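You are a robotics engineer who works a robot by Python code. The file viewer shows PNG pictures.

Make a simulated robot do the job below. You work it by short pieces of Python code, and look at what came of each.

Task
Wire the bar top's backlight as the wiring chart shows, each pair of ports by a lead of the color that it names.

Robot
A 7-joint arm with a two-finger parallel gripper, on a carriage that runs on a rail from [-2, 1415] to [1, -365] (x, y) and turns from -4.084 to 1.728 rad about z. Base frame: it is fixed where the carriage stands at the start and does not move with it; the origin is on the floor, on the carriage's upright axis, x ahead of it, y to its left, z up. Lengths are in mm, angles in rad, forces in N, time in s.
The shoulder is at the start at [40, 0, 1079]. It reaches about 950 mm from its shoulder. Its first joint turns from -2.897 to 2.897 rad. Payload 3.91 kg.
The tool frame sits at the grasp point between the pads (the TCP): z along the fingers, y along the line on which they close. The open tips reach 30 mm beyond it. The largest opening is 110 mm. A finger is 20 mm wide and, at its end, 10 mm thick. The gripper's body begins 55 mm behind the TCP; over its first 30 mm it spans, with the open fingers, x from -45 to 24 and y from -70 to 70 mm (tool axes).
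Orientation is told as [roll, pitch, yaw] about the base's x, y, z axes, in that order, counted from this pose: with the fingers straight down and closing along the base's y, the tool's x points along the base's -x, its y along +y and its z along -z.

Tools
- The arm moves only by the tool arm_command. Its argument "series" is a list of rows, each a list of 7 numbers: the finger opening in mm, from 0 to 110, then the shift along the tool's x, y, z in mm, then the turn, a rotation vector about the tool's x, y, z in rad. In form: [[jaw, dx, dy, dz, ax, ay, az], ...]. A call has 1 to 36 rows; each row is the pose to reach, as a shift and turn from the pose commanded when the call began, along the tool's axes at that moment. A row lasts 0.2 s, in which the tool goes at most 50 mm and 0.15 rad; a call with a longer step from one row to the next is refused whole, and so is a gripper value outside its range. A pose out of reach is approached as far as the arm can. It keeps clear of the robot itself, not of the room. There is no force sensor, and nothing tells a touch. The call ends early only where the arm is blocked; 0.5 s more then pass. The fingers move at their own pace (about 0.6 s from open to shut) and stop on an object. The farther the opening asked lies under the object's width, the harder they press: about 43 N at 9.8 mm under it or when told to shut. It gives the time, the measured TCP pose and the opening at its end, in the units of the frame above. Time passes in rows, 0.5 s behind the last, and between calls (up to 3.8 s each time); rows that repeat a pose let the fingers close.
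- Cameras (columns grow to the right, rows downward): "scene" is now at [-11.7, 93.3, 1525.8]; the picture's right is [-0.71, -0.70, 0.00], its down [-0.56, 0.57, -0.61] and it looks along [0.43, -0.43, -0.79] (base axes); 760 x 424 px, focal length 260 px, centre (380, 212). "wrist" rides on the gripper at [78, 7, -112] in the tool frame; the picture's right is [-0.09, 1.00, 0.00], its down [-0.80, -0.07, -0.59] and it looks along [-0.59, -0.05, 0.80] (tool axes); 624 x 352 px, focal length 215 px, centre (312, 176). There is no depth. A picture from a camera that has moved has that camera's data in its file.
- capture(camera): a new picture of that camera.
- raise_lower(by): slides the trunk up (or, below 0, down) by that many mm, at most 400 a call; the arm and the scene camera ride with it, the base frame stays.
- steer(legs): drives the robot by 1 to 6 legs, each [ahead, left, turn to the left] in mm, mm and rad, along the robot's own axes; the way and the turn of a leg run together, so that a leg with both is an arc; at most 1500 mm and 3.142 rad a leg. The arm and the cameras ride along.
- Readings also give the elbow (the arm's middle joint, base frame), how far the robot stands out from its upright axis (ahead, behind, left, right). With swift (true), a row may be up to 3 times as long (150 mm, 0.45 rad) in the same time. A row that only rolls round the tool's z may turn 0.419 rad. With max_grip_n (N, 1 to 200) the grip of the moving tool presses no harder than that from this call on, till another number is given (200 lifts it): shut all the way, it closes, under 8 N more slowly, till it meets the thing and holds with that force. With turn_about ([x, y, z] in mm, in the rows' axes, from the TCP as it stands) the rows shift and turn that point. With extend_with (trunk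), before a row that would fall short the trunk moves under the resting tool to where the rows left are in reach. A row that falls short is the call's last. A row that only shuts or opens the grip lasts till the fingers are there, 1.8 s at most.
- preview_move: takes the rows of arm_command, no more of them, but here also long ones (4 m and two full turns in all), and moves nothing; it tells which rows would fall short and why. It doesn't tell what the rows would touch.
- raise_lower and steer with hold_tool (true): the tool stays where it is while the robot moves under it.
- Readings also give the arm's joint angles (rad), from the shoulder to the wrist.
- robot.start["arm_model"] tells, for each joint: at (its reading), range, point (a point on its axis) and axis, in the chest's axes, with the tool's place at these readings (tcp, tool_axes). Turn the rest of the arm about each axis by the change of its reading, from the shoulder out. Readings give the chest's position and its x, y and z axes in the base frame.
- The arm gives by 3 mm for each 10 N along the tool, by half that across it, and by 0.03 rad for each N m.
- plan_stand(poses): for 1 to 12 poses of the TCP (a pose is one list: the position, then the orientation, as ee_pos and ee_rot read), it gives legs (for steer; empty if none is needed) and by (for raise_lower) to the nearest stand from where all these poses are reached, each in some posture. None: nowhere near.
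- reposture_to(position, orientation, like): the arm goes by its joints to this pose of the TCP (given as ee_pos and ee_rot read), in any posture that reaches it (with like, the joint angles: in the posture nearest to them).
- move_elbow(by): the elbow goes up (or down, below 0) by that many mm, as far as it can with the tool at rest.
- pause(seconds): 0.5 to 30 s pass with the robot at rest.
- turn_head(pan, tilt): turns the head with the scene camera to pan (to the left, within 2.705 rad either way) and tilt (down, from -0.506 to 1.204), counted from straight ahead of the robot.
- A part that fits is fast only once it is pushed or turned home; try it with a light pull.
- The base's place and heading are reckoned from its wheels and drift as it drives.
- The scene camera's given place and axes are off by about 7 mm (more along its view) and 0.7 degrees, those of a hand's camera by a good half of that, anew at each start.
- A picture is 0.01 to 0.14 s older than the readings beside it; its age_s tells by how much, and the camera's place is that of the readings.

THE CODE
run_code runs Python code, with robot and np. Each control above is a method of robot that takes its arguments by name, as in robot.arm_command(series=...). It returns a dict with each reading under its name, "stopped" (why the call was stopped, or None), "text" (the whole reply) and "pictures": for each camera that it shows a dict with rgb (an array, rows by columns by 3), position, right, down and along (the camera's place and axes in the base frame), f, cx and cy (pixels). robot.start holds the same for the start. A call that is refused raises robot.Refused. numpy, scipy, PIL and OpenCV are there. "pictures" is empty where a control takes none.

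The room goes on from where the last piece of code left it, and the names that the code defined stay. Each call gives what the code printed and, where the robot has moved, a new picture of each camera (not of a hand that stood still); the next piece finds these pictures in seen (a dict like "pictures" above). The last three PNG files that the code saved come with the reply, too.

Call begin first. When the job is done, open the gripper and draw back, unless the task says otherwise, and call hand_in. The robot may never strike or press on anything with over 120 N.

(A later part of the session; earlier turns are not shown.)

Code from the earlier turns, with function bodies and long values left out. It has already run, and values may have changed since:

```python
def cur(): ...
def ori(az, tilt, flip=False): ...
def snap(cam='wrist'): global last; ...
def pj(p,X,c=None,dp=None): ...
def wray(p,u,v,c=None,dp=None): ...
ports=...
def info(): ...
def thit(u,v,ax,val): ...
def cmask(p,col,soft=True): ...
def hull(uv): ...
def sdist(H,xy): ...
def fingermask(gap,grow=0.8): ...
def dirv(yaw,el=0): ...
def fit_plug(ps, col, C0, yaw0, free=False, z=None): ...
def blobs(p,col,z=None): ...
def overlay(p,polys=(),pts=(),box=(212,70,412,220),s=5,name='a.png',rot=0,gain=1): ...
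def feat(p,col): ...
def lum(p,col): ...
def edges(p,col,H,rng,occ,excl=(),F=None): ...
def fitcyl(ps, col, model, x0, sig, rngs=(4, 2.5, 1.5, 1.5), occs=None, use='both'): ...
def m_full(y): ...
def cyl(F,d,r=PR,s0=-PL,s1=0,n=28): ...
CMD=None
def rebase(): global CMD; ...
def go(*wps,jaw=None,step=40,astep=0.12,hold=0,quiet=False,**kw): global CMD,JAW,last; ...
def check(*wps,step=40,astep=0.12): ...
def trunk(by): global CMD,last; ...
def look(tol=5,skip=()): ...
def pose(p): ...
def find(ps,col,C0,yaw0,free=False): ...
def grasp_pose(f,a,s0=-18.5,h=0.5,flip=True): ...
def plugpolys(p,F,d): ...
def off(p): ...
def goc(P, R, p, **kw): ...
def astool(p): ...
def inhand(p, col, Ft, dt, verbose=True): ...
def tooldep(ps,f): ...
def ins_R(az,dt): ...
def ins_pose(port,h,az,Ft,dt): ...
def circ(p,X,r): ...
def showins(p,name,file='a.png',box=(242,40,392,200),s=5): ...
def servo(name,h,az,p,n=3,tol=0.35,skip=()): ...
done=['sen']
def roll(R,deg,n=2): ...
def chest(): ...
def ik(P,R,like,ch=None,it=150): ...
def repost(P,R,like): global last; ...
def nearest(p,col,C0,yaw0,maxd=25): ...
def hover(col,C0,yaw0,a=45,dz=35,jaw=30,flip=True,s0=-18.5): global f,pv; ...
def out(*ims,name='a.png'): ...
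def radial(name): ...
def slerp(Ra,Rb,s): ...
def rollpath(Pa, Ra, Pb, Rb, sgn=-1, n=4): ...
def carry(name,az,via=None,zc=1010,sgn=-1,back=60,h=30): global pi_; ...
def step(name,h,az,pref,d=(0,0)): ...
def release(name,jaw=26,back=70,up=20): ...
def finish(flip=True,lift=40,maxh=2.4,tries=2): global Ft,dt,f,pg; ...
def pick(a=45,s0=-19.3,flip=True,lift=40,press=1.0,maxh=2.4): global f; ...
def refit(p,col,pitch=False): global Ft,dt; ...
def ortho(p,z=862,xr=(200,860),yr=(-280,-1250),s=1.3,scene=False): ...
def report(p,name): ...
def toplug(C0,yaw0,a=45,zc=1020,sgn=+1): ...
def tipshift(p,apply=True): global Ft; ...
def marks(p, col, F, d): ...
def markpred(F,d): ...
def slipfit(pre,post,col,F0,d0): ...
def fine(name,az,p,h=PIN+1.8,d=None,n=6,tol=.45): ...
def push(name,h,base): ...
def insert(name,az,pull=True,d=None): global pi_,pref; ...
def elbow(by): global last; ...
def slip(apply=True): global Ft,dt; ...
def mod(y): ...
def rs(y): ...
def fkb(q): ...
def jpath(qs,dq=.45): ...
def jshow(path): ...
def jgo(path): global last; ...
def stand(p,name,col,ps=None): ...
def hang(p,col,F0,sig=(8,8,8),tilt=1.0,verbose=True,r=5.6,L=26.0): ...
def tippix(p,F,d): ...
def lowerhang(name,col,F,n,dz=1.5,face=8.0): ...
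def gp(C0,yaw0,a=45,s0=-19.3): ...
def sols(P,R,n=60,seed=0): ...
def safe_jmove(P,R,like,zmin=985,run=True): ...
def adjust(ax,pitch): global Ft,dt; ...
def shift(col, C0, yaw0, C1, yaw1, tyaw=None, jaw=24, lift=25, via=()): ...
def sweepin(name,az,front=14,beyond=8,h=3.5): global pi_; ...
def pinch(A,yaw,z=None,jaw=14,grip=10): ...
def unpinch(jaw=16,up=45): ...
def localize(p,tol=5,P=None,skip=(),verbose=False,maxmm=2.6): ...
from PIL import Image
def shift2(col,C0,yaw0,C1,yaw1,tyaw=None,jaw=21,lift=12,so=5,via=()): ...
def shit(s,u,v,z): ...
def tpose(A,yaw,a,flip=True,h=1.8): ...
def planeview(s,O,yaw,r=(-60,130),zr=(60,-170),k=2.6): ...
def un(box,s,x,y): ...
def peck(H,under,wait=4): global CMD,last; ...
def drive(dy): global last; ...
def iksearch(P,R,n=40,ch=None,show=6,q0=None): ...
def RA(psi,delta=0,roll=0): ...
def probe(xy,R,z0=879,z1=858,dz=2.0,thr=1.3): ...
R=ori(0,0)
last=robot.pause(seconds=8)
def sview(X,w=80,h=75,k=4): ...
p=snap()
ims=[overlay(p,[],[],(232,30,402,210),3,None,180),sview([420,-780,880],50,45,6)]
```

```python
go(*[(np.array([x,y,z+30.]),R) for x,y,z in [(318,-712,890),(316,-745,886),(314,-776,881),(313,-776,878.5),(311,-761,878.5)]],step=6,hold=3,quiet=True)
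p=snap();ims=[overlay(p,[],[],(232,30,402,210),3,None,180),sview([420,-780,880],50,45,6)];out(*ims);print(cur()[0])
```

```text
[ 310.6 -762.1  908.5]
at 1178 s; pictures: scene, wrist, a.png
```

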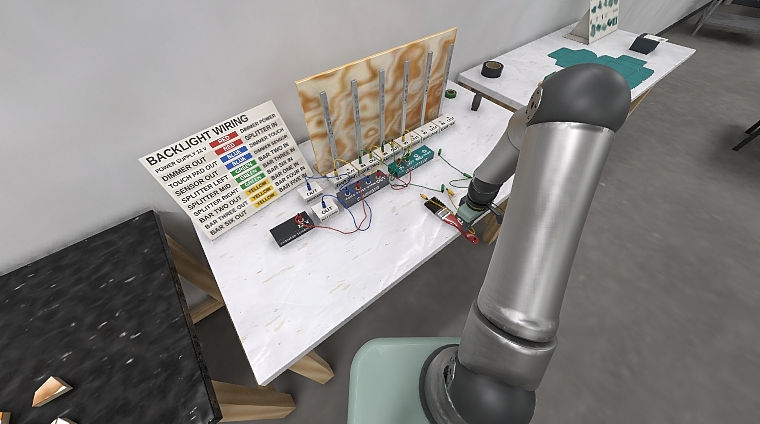

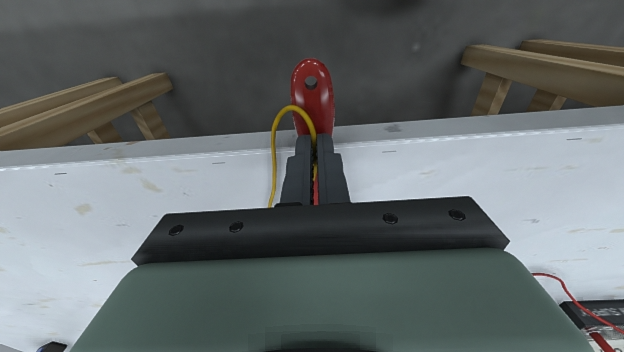

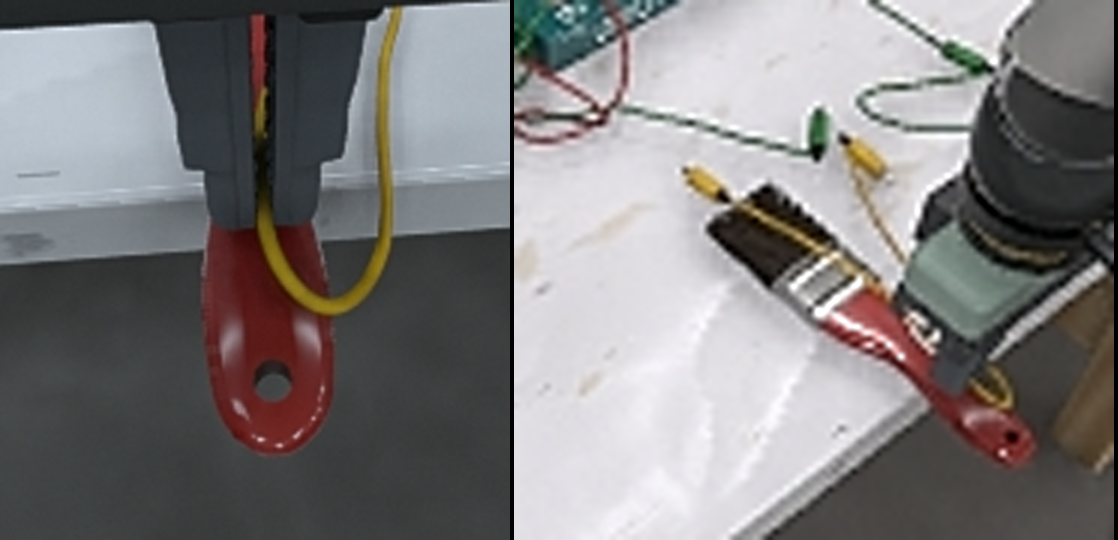

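```python
go(*[(np.array([x,y,z+30.]),R) for x,y,z in [(308,-752,880),(303,-752,880),(302,-760,877.5)]],step=3,hold=3,quiet=True)
ims=[sview([420,-780,880],50,45,6)]
go(CMD,jaw=12,hold=2,max_grip_n=200,quiet=True);go((CMD[0]+[0,0,40],R),step=10,quiet=True)
def topview(x=455,y=-761,z=965):
    go((np.array([CMD[0][0],CMD[0][1],max(z,CMD[0][2])]),CMD[1]),(np.array([x,y,z*1.]),ori(0,0)),jaw=100,step=25,hold=2,quiet=True);return snap()
p=topview(430,-761,990);ims.append(ortho(p,874,(260,550),(-700,-870),3));out(*ims)
```

```text
at 1185 s; pictures: scene, wrist, a.png
```

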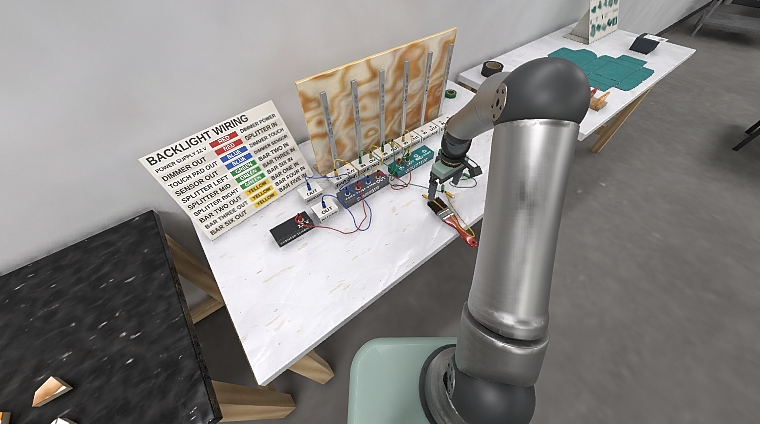

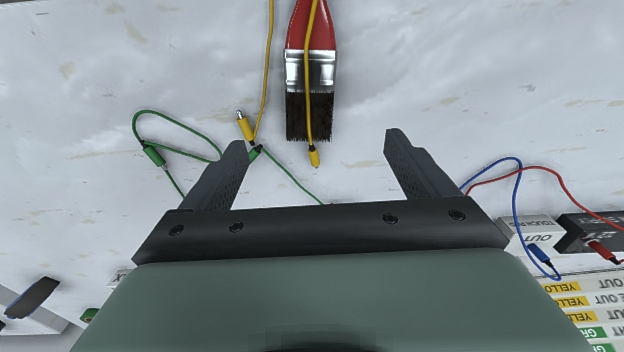

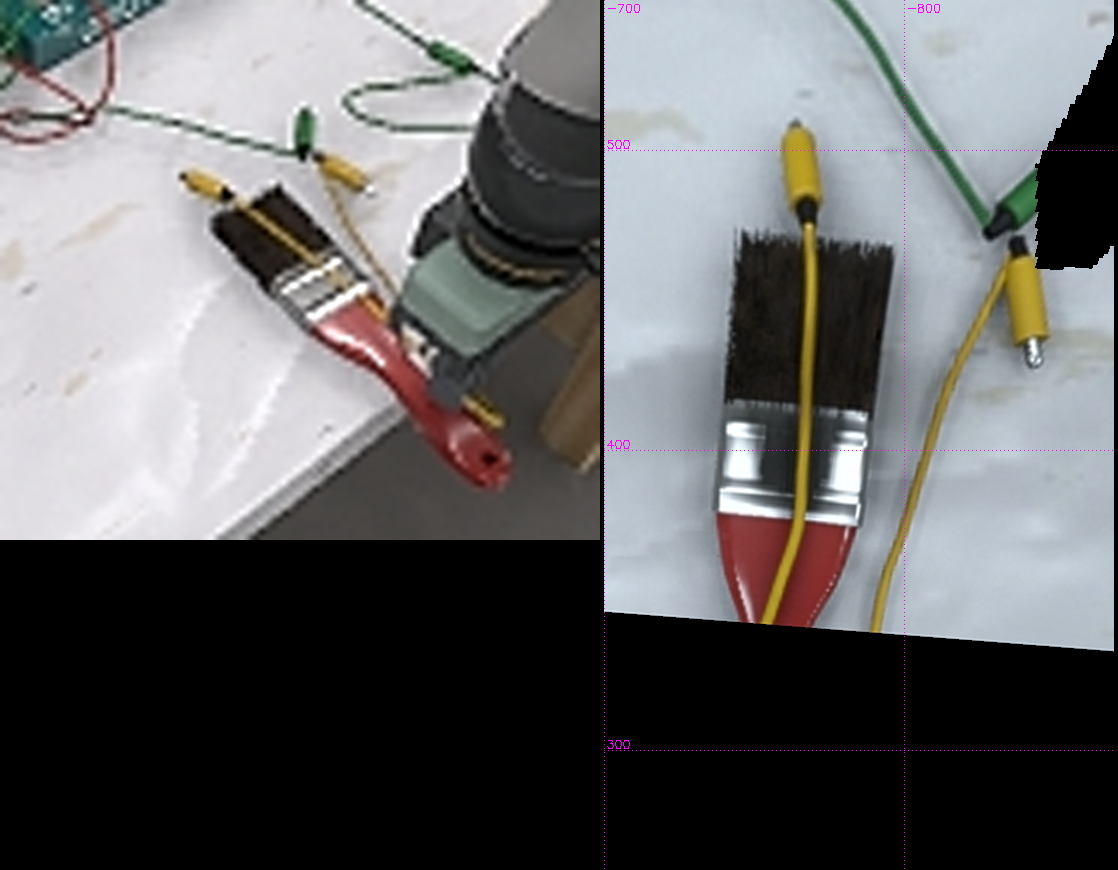

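```python
pc=topview(505,-768,950);pa=topview(330,-730,975);pb=topview(330,-790,975)
out(ortho(pa,878,(220,430),(-700,-830),3.2),ortho(pb,878,(220,430),(-700,-830),3.2),ortho(pc,872,(440,530),(-730,-810),7))
```

```text
at 1190 s; pictures: scene, wrist, a.png
```

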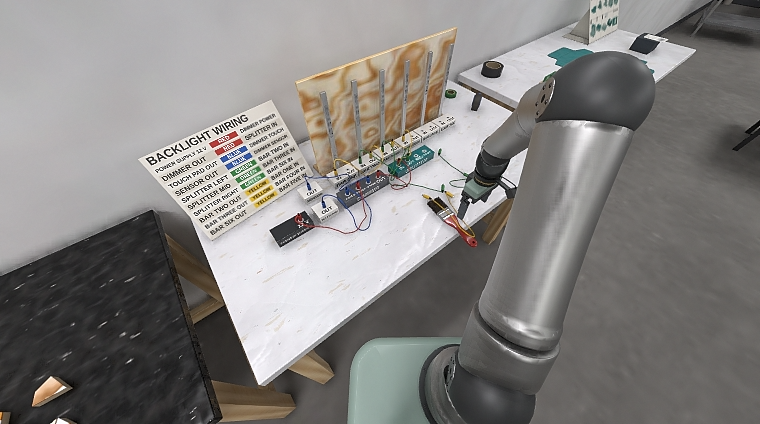

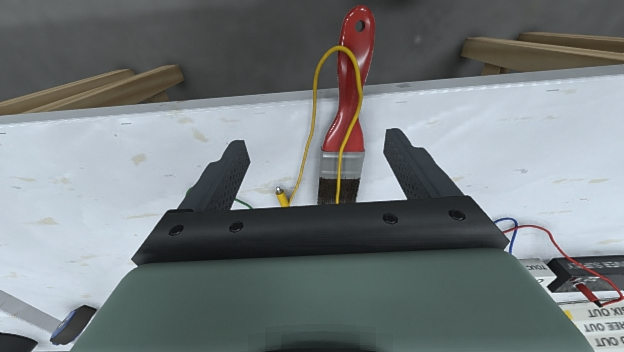

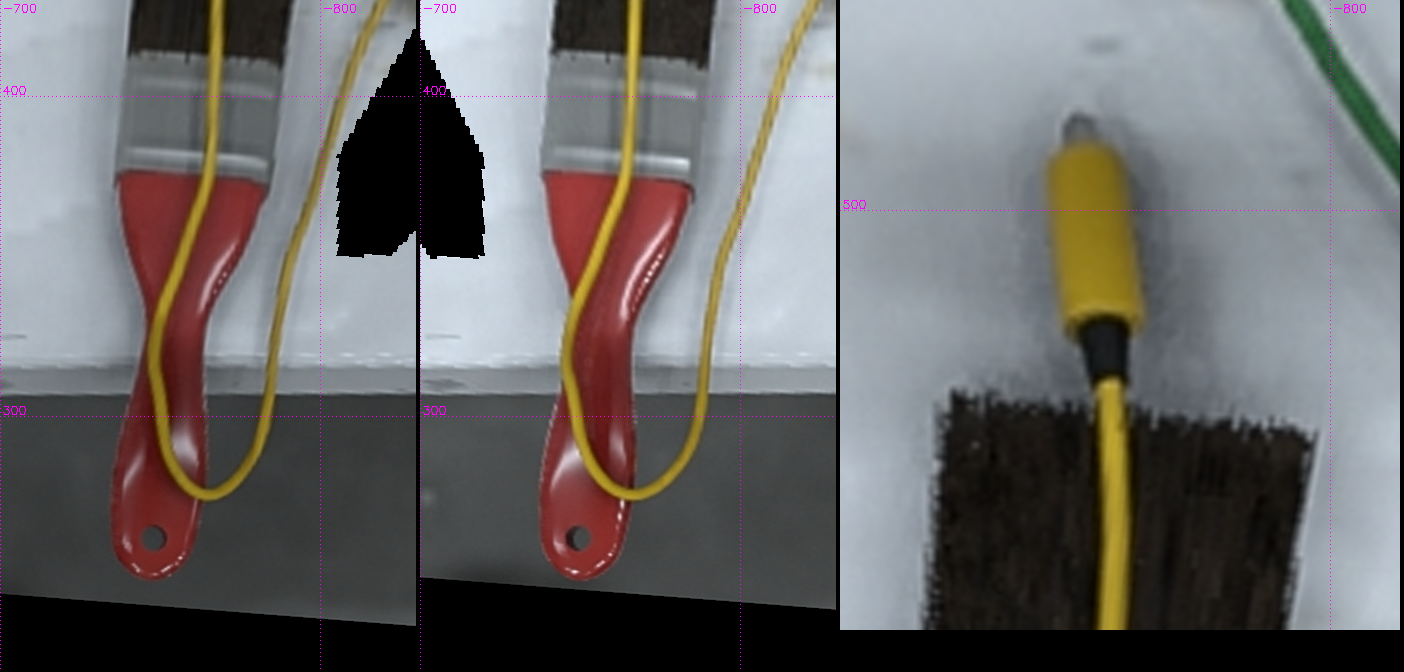

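```python
psi=-5.8;RAc=RA(psi);Tg=np.array([313.5,-753.5,870.5])-RAc[:,2]*30
go(([340,-760,1050.],ori(0,0)),step=25,quiet=True)
pre=Tg+[-8,60,150];S=iksearch(pre,RAc,n=16,show=3,q0=np.array([1.2,1.0,0.4,2.1,-1.7,-1.1,-1.7]))
safe_jmove(pre,RAc,S[0],zmin=985,run=False)
```

```text
[ 1.32  0.92  0.53  2.5  -1.44 -1.18 -1.81] margin 0.07 elbow [ -74. -697. 1351.] wrist [  72. -670. 1021.]
[ 1.38  0.95  0.59  2.5  -1.45 -1.11 -1.82] margin 0.07 elbow [ -95. -695. 1341.] wrist [  72. -670. 1021.]
[ 1.58  1.08  0.78  2.5  -1.5  -0.89 -1.84] margin 0.07 elbow [-159. -685. 1299.] wrist [  72. -670. 1021.]
to [ 1.32  0.92  0.53  2.5  -1.44 -1.18 -1.81] ik err 0.0 hand box [ 276. -765. 1001.] [ 414. -690. 1051.]
at 1192 s; pictures: scene, wrist
```

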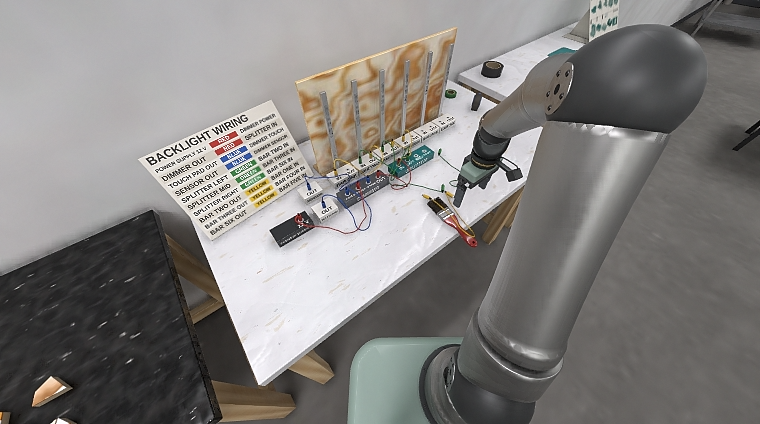

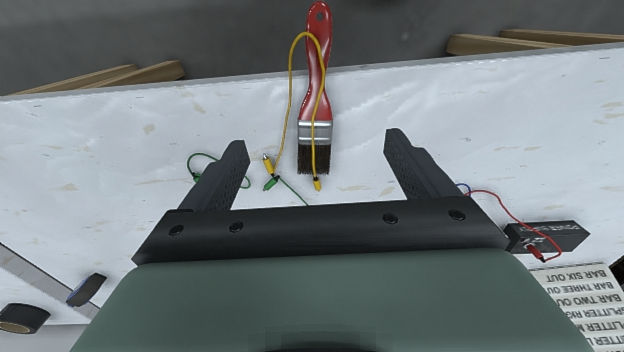

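```python
pre=Tg+[-60,-70,140];S=iksearch(pre,RAc,n=16,show=2,q0=np.array([1.1,1.0,0.3,2.1,-1.6,-1.1,-1.7]))
go(CMD,jaw=60,quiet=True)
safe_jmove(pre,RAc,S[0],zmin=985)
B=Tg-RAc[:,2]*85
wps=[(B+[0,-30,90],RAc),(B,RAc)];check(*wps);go(*wps,step=20,hold=2)
p=snap();out(overlay(p,[],[pj(p,[250,-747,869]),pj(p,[470,-769.5,868]),pj(p,[320,-754,860])],(212,40,412,230),4,None,90))
```

```text
[ 1.28  0.92  0.37  2.12 -1.64 -1.28 -1.42] margin 0.45 elbow [ -70. -701. 1347.] wrist [  20. -800. 1011.]
[ 1.48  1.01  0.6   2.12 -1.75 -1.09 -1.39] margin 0.45 elbow [-129. -690. 1322.] wrist [  20. -800. 1011.]
to [ 1.28  0.92  0.37  2.12 -1.64 -1.28 -1.42] ik err 0.0 hand box [ 224. -937. 1005.] [ 337. -778. 1080.]
q [1.255, 0.913, 0.342, 2.119, -1.632, -1.309, -1.419] elbow [-62.9, -702.1, 1348.5] chest [0.9, -369.4, 1146.4]
every row is in reach
pos [199.8, -741.8, 870.6] err [0.7 0.1 0.1] [-0.005  0.002 -0.003] gap 60.4 q [ 1.29  1.28  0.24  2.12 -1.71 -1.31 -1.78]
at 1202 s; pictures: scene, wrist, a.png
```

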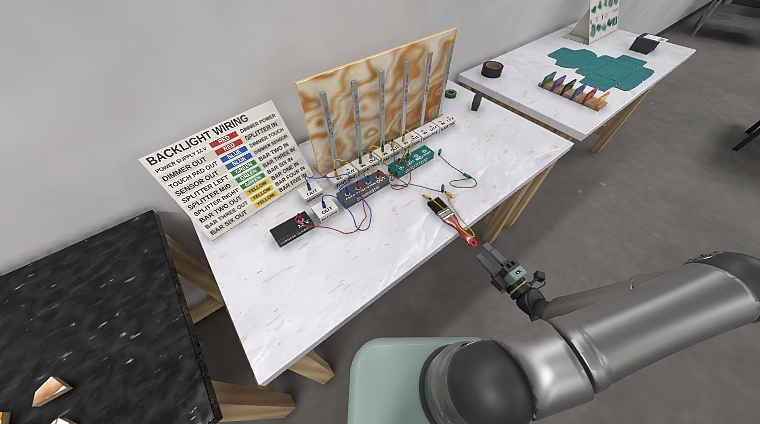

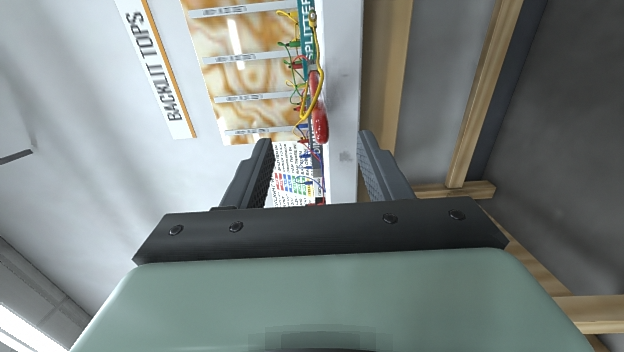

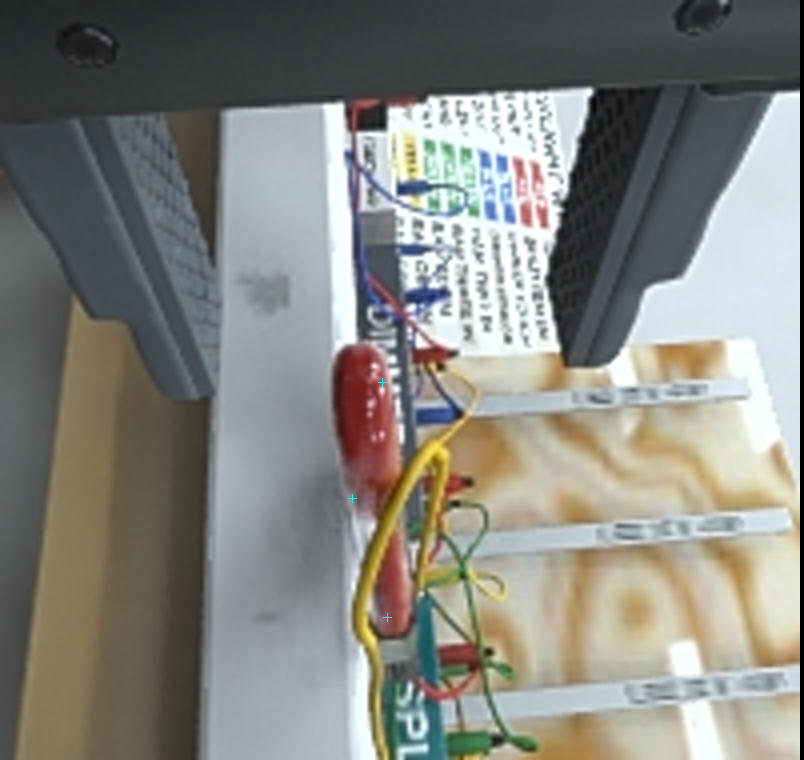

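```python
def up(p,box,s=5,polys=(),pts=(),gain=1): return np.ascontiguousarray(np.rot90(overlay(p,polys,pts,box,s,None,0,gain),-1))
Tg[2]=867.3;o=CMD[0]-cur()[0]
go((Tg+o-RAc[:,2]*40,RAc),(Tg+o,RAc),jaw=56,step=12,hold=2);p1=snap()
go(CMD,jaw=0,hold=8,max_grip_n=6);p2=snap()
go(CMD,jaw=0,hold=4,max_grip_n=200);p3=snap()
Image.fromarray(np.vstack([up(q,(280,40,340,215),5,gain=1.2) for q in (p1,p2,p3)])).save('a.png')
out(sview([420,-780,880],50,45,6),name='b.png')
```

```text
pos [285.1, -751.6, 867.2] err [ 2.2 -1.1  0. ] [-0.006  0.001 -0.001] gap 56.4 q [ 1.16  1.32  0.36  2.08 -1.54 -1.22 -1.82]
pos [284.9, -751.6, 867.5] err [ 2.  -1.1  0.3] [-0.002  0.    -0.001] gap 17.7 q [ 1.17  1.32  0.36  2.08 -1.54 -1.22 -1.82]
pos [285.0, -751.8, 868.7] err [ 2.1 -1.3  1.5] [-0.005 -0.011  0.001] gap 15.5 q [ 1.17  1.33  0.36  2.08 -1.54 -1.23 -1.82]
at 1213 s; pictures: scene, wrist, a.png, b.png
```

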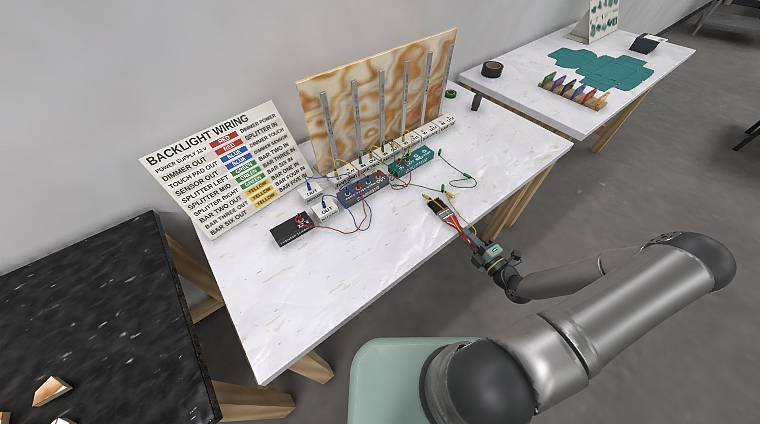

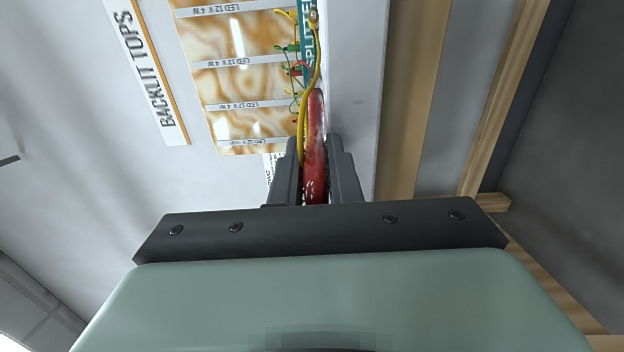

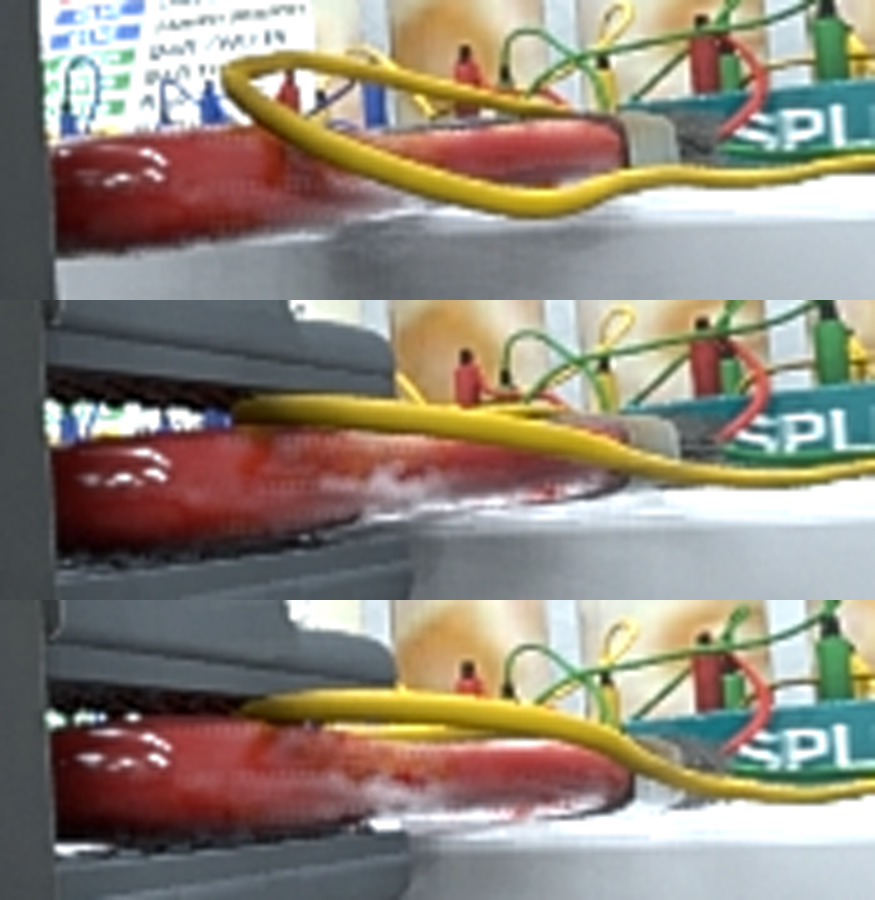

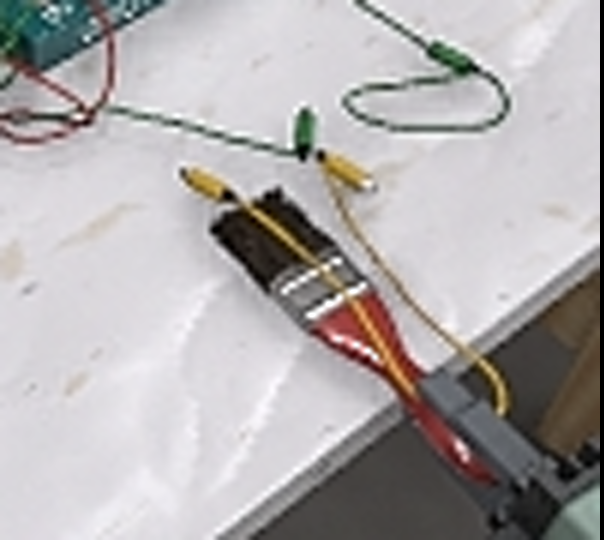

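```python
P=CMD[0].copy();ims=[];sv=[]
for dz in (20,45,80):
    go((P+[-3,0,dz],RAc),step=5,hold=3,quiet=True);q=snap();ims.append(up(q,(290,30,370,160),6,gain=1.2));sv.append(sview([470,-770,860+dz],25,25,9))
print(last['finger_gap'])
Image.fromarray(np.vstack([np.hstack([a,np.pad(b,((0,30),(0,0),(0,0)))]) for a,b in zip(ims,sv)])).save('a.png')
```

```text
15.4
at 1221 s; pictures: scene, wrist, a.png
```

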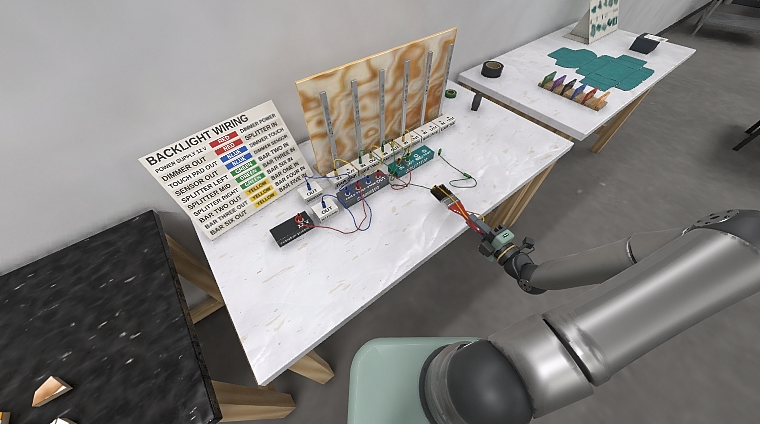

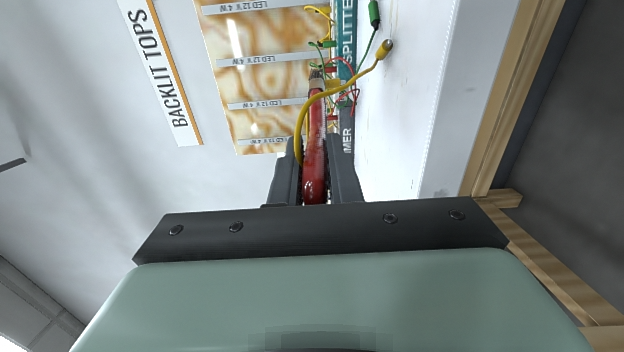

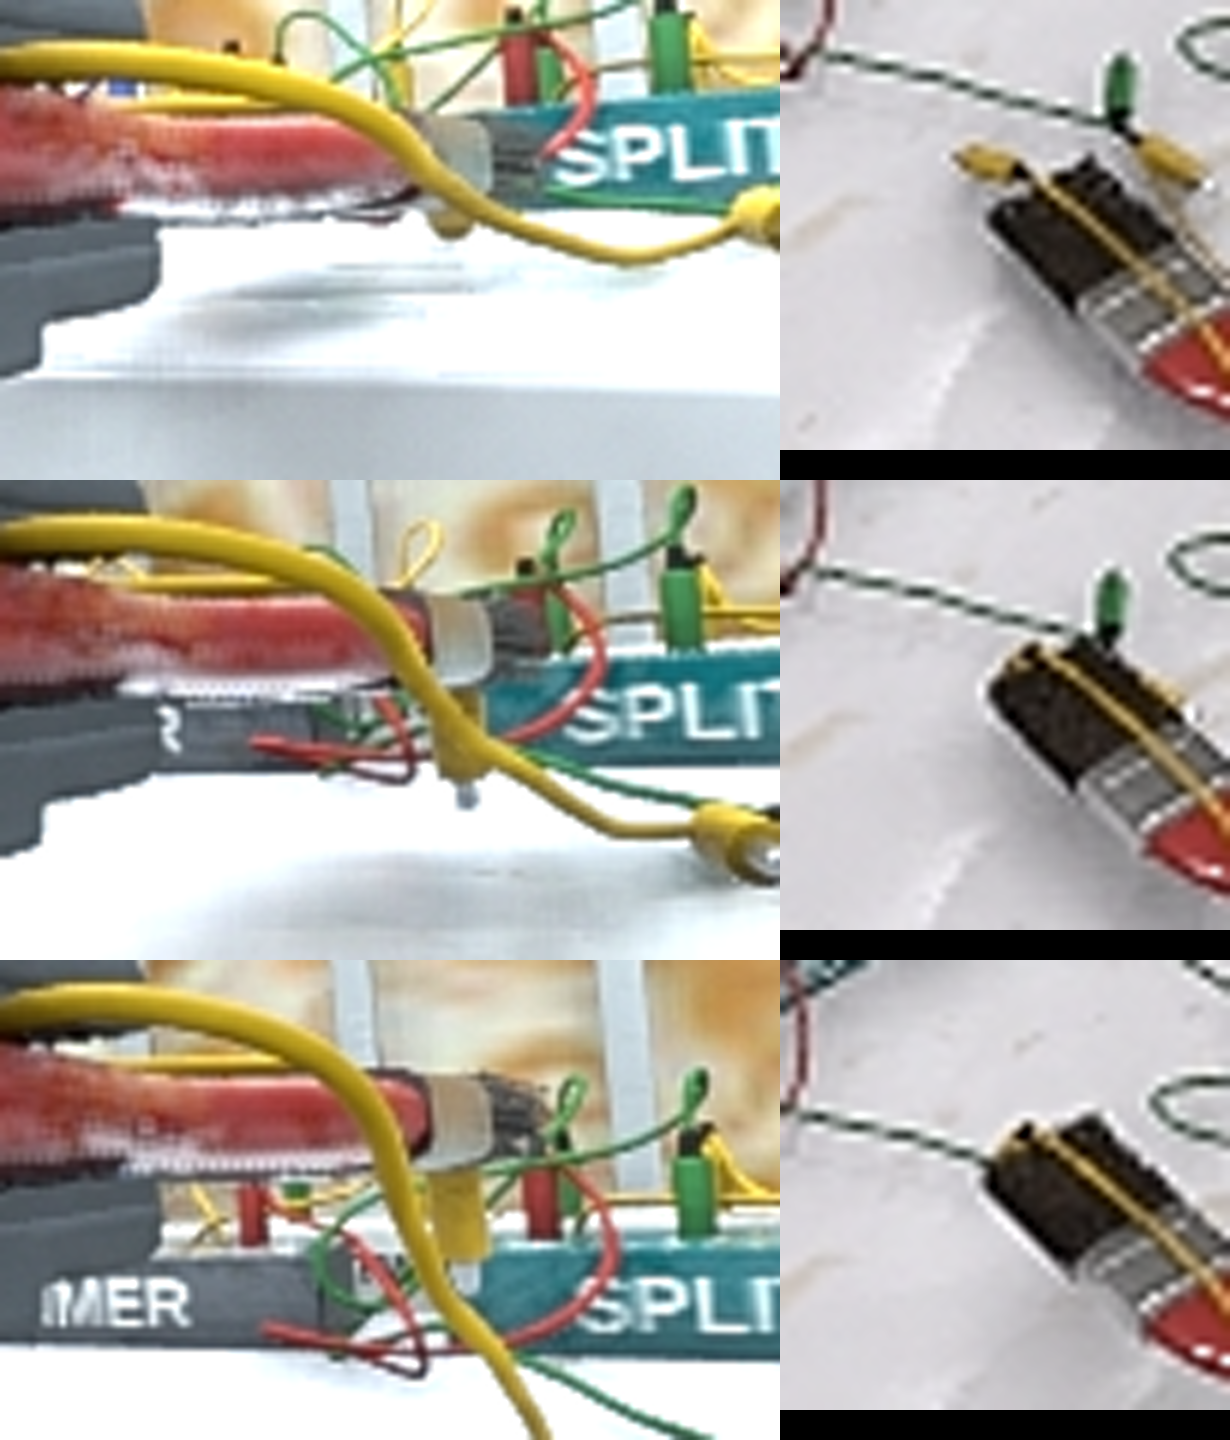

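```python
wps=[([300,-760,1020.],RAc),([330,-790,1150.],RA(-10)),([400,-900,1165.],RA(-20)),([465,-1010,1165.],RA(-28))];check(*wps)
go(*wps,step=12,astep=.06,hold=3);last=robot.pause(seconds=5)
q=snap();out(up(q,(280,20,400,180),5,gain=1.2),sview([500,-1030,1030],60,70,4))
```

```text
every row is in reach
pos [438.6, -959.8, 1165.1] err [3.1 0.2 0.1] [0.003 0.015 0.006] gap 15.5 q [ 0.96  0.78  0.64  1.76 -0.98 -0.78 -1.31]
pos [467.4, -1008.8, 1165.2] err [2.4 1.2 0.2] [0.003 0.01  0.003] gap 15.5 q [ 0.88  0.88  0.63  1.56 -0.94 -0.68 -1.32]
at 1239 s; pictures: scene, wrist, a.png
```

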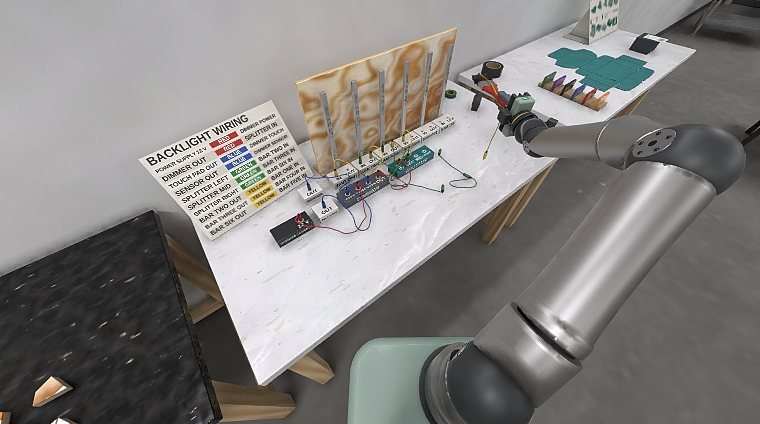

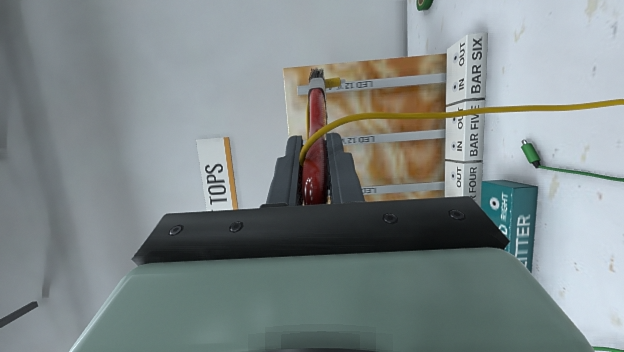

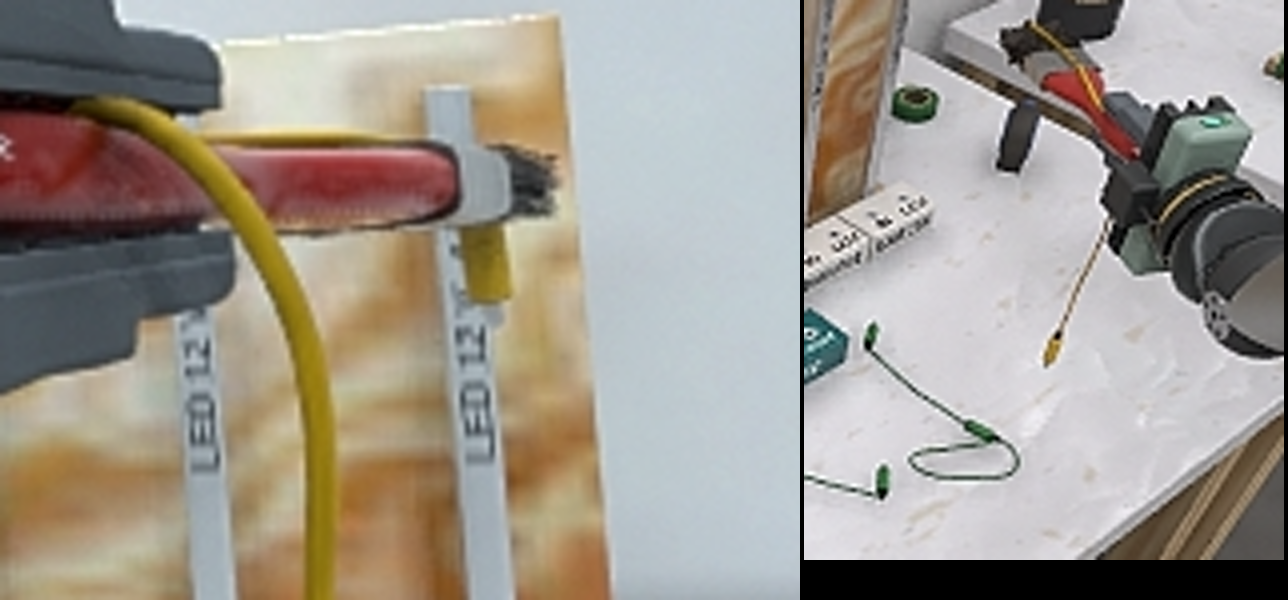

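```python
def intool(p,u,v,zt):
    o,d=wray(p,u,v);Pm,Rm=pose(p);o=Rm.T@(o-Pm);d=Rm.T@d;return o+d*(zt-o[2])/d[2]
def unup(box,s,x,y): return np.array([box[0]+y/s,box[3]-x/s])
print(intool(q,*unup((280,20,400,180),5,490,301),191),intool(q,*unup((280,20,400,180),5,492,325),191))
Tt=intool(q,*unup((280,20,400,180),5,492,325),191)   # pin tip in the tool frame
name='b6o';psi=-30;Rw=RA(psi,5);Pw=ports[name]-Rw@Tt;print(Pw)
wps=[([465,-1010,1110.],RA(-28)),([500,-1025,1060.],RA(-29,3)),(Pw+[-40,20,60],Rw),(Pw+[-8,5,28],Rw)];check(*wps)
go(*wps,step=10,astep=.06,hold=5);q=look(skip=done);print(q['nloc'])
out(up(q,(300,30,400,150),8,pts=[pj(q,ports[n]) for n in ('b6o','b6i','b5o')],gain=1.))
```

```text
[  5.37123425  35.2086954  191.        ] [  5.35335722  41.51959922 191.        ]
[  613.7330319  -1067.38052236   954.04294682]
every row is in reach
pos [606.9, -1061.7, 982.1] err [1.2 0.7 0.1] [ 0.003  0.011 -0.002] gap 15.5 q [ 0.51  1.42  0.54  0.84 -1.01 -0.49 -1.26]
0
at 1248 s; pictures: scene, wrist, a.png
```

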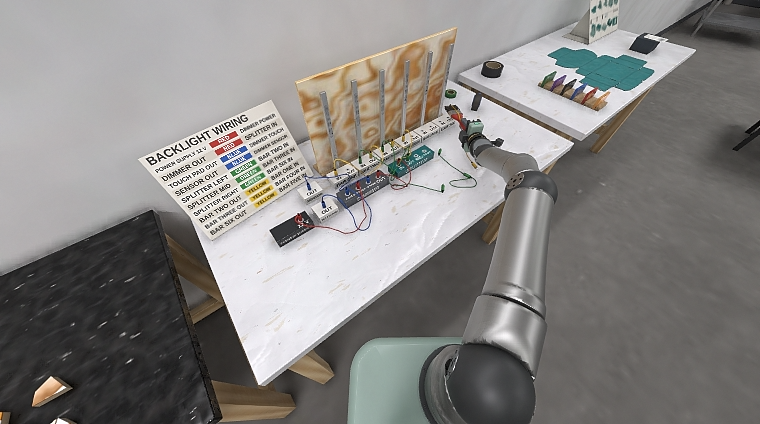

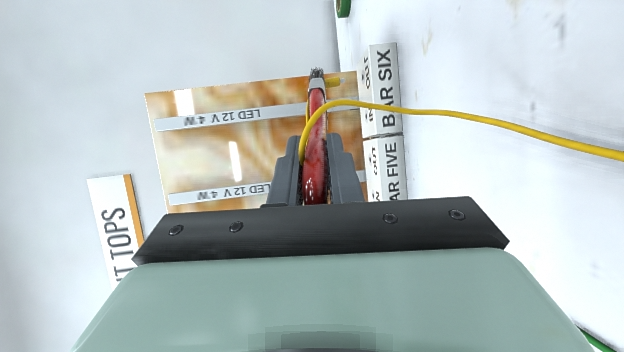

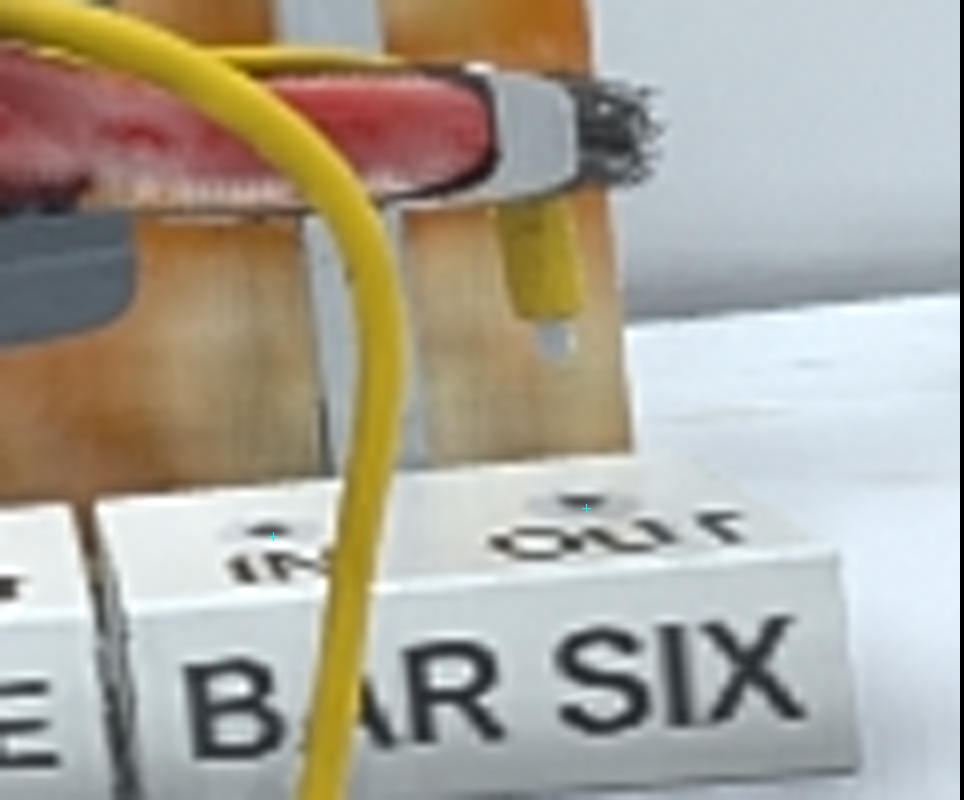

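```python
def darkspot(p,uv,r=(2,4)):
    g=p['rgb'].astype(float).mean(2);u,v=np.round(np.asarray(uv)-.5).astype(int)
    W=g[v-4:v+5,u-2:u+3];j,i=np.unravel_index(W.argmin(),W.shape);u,v=u-2+i,v-4+j
    W=g[v-r[1]:v+r[1]+1,u-r[0]:u+r[0]+1];w=np.clip(np.percentile(W,75)-12-W,0,None);J,I=np.mgrid[:W.shape[0],:W.shape[1]]
    return np.array([u-r[0]+(w*I).sum()/w.sum()+.5,v-r[1]+(w*J).sum()/w.sum()+.5])
def barrel(p,col='yellow',ur=(326,350),vr=(68,98)):
    a=p['rgb'].astype(float);c=(np.minimum(a[...,0],a[...,1])-a[...,2]) if col=='yellow' else a[...,1]-(a[...,0]+a[...,2])/2
    c=c/(a.max(2)+25);W=c[vr[0]:vr[1],ur[0]:ur[1]];hi=np.percentile(W,97)
    return W,hi
for n in ('b6o','b6i','b5o'): print(n,(darkspot(q,pj(q,ports[n]))-pj(q,ports[n])).round(2))
bx=(300,30,400,150)
print('corner',intool(q,*unup(bx,8,658,135),186),'face',intool(q,*unup(bx,8,550,318),194),'tip',intool(q,*unup(bx,8,558,361),195))
Tt=intool(q,*unup(bx,8,557,361),195)
def seen_port(p,name,refs):
    sh=np.mean([darkspot(p,pj(p,ports[n]))-pj(p,ports[n]) for n in refs],0);o,d=wray(p,*(pj(p,ports[name])+sh));return o+d*np.linalg.norm(ports[name]-o)
X=seen_port(q,'b6o',['b6o']);Pm,Rm=pose(q);e=X+[0,0,6]-(Pm+Rm@Tt);print('move',e.round(1))
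go((CMD[0]+e,CMD[1]),step=5,hold=4);q=look(skip=done)
X=seen_port(q,'b6o',['b6o']);Pm,Rm=pose(q);print('tip-port',(Pm+Rm@Tt-X).round(1))
out(up(q,(310,55,365,115),14,pts=[pj(q,Pm+Rm@Tt),pj(q,Pm+Rm@Tt-[0,0,6])]))
```

```text
b6o [-0.6   0.46]
b6i [ 3.44 -0.01]
b5o [-0.78  0.74]
corner [ 25.77362485   5.66815202 186.        ] face [  5.64908795  34.91812683 194.        ] tip [  6.08545669  42.15705316 195.        ]
move [  4.5  -3.1 -19.7]
pos [611.2, -1065.8, 964.0] err [ 1.  -0.4  1.7] [ 0.003  0.011 -0.002] gap 15.5 q [ 0.49  1.48  0.52  0.76 -1.06 -0.49 -1.21]
tip-port [ 1.3  0.3 10.6]
at 1254 s; pictures: scene, wrist, a.png
```

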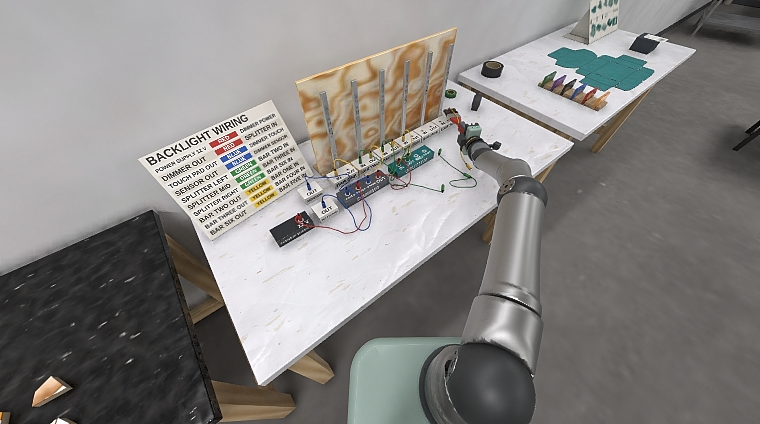

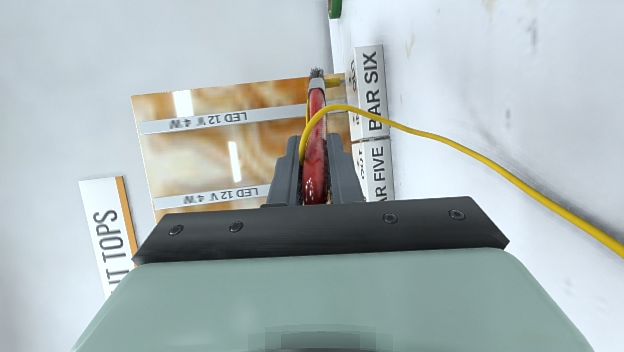

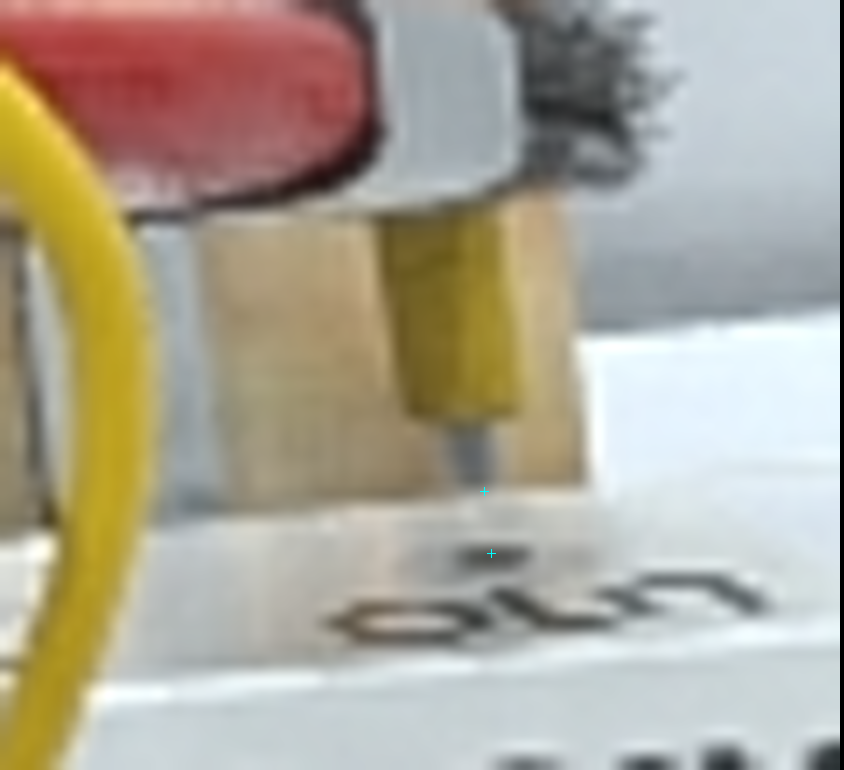

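```python
right=CMD[1][:,0].copy();fw=dirv(psi);Pb=CMD[0]+right*1.2
def zoom(q,box=(318,66,358,98),s=9,pts=()): return up(q,box,s,pts=pts)
ims=[]
for dz in (-2.5,-4.5,-6.5,-8.5):
    go((Pb+[0,0,dz],CMD[1]),step=3,hold=3,quiet=True);q=look(skip=done);Pm,Rm=pose(q);print(dz,(Pm+Rm@Tt-ports[name]).round(1),(cur()[0]-CMD[0]).round(1));ims.append(zoom(q,s=11))
out(*ims)
```

```text
-2.5 [-0.5 -1.7  5.4] [ 1.1 -1.   1.6]
-4.5 [ 0.9 -1.5  3.3] [ 2.8 -0.   1.8]
-6.5 [-0.1 -0.5  1.2] [2.  1.5 1.8]
-8.5 [-0.6 -2.  -1.3] [ 1.6 -1.1  1.4]
at 1264 s; pictures: scene, wrist, a.png
```

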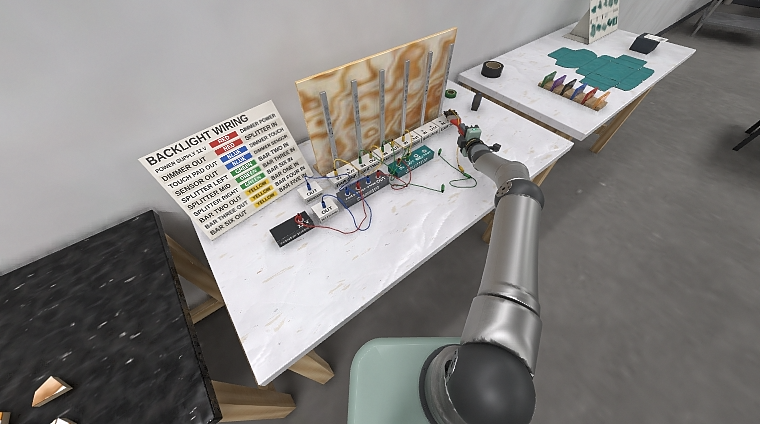

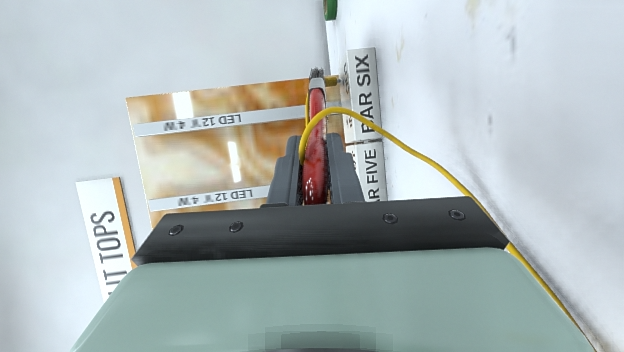

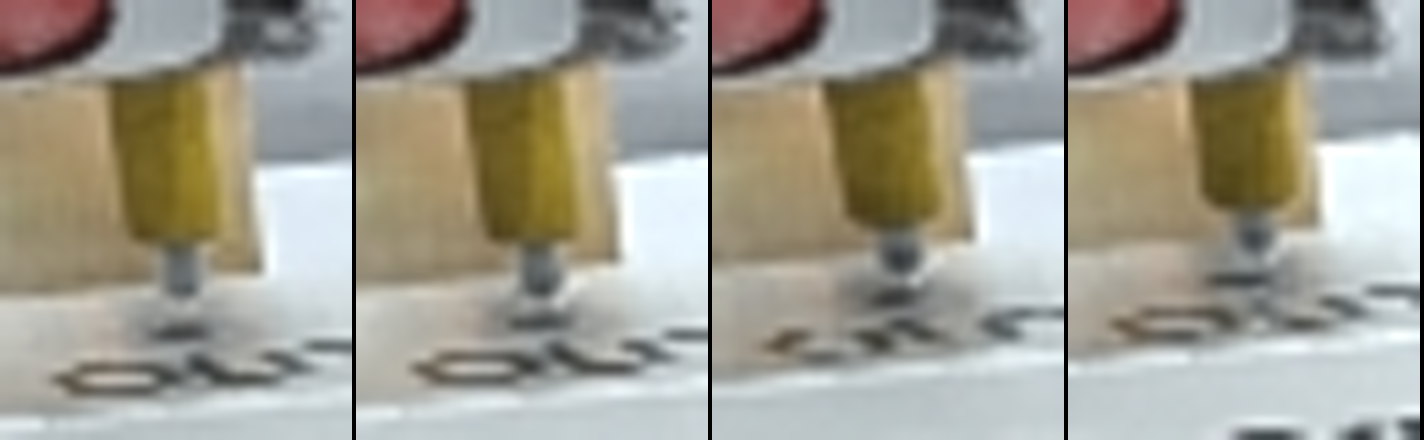

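```python
ims=[];Rw=CMD[1]
for df,dz in ((0,0),(-4.5,-1),(-4.5,-3),(-4.5,-4.8),(-4.5,-6.3)):
    go((Pb+fw*df+[0,0,dz],Rw),step=3,hold=4,quiet=True);q=look(skip=done);Pm,Rm=pose(q);e=Pm+Rm@Tt-ports[name];print(df,dz,np.round([e@fw,e@right,e[2]],1));ims.append(zoom(q,(318,68,354,96),s=10))
out(*ims)
```

```text
0 0 [1.1 1.7 7. ]
-4.5 -1 [-3.7  2.2  6.3]
-4.5 -3 [-3.2  1.7  4.4]
-4.5 -4.8 [-3.5  2.1  2.8]
-4.5 -6.3 [-3.7  3.5  1.4]
at 1275 s; pictures: scene, wrist, a.png
```

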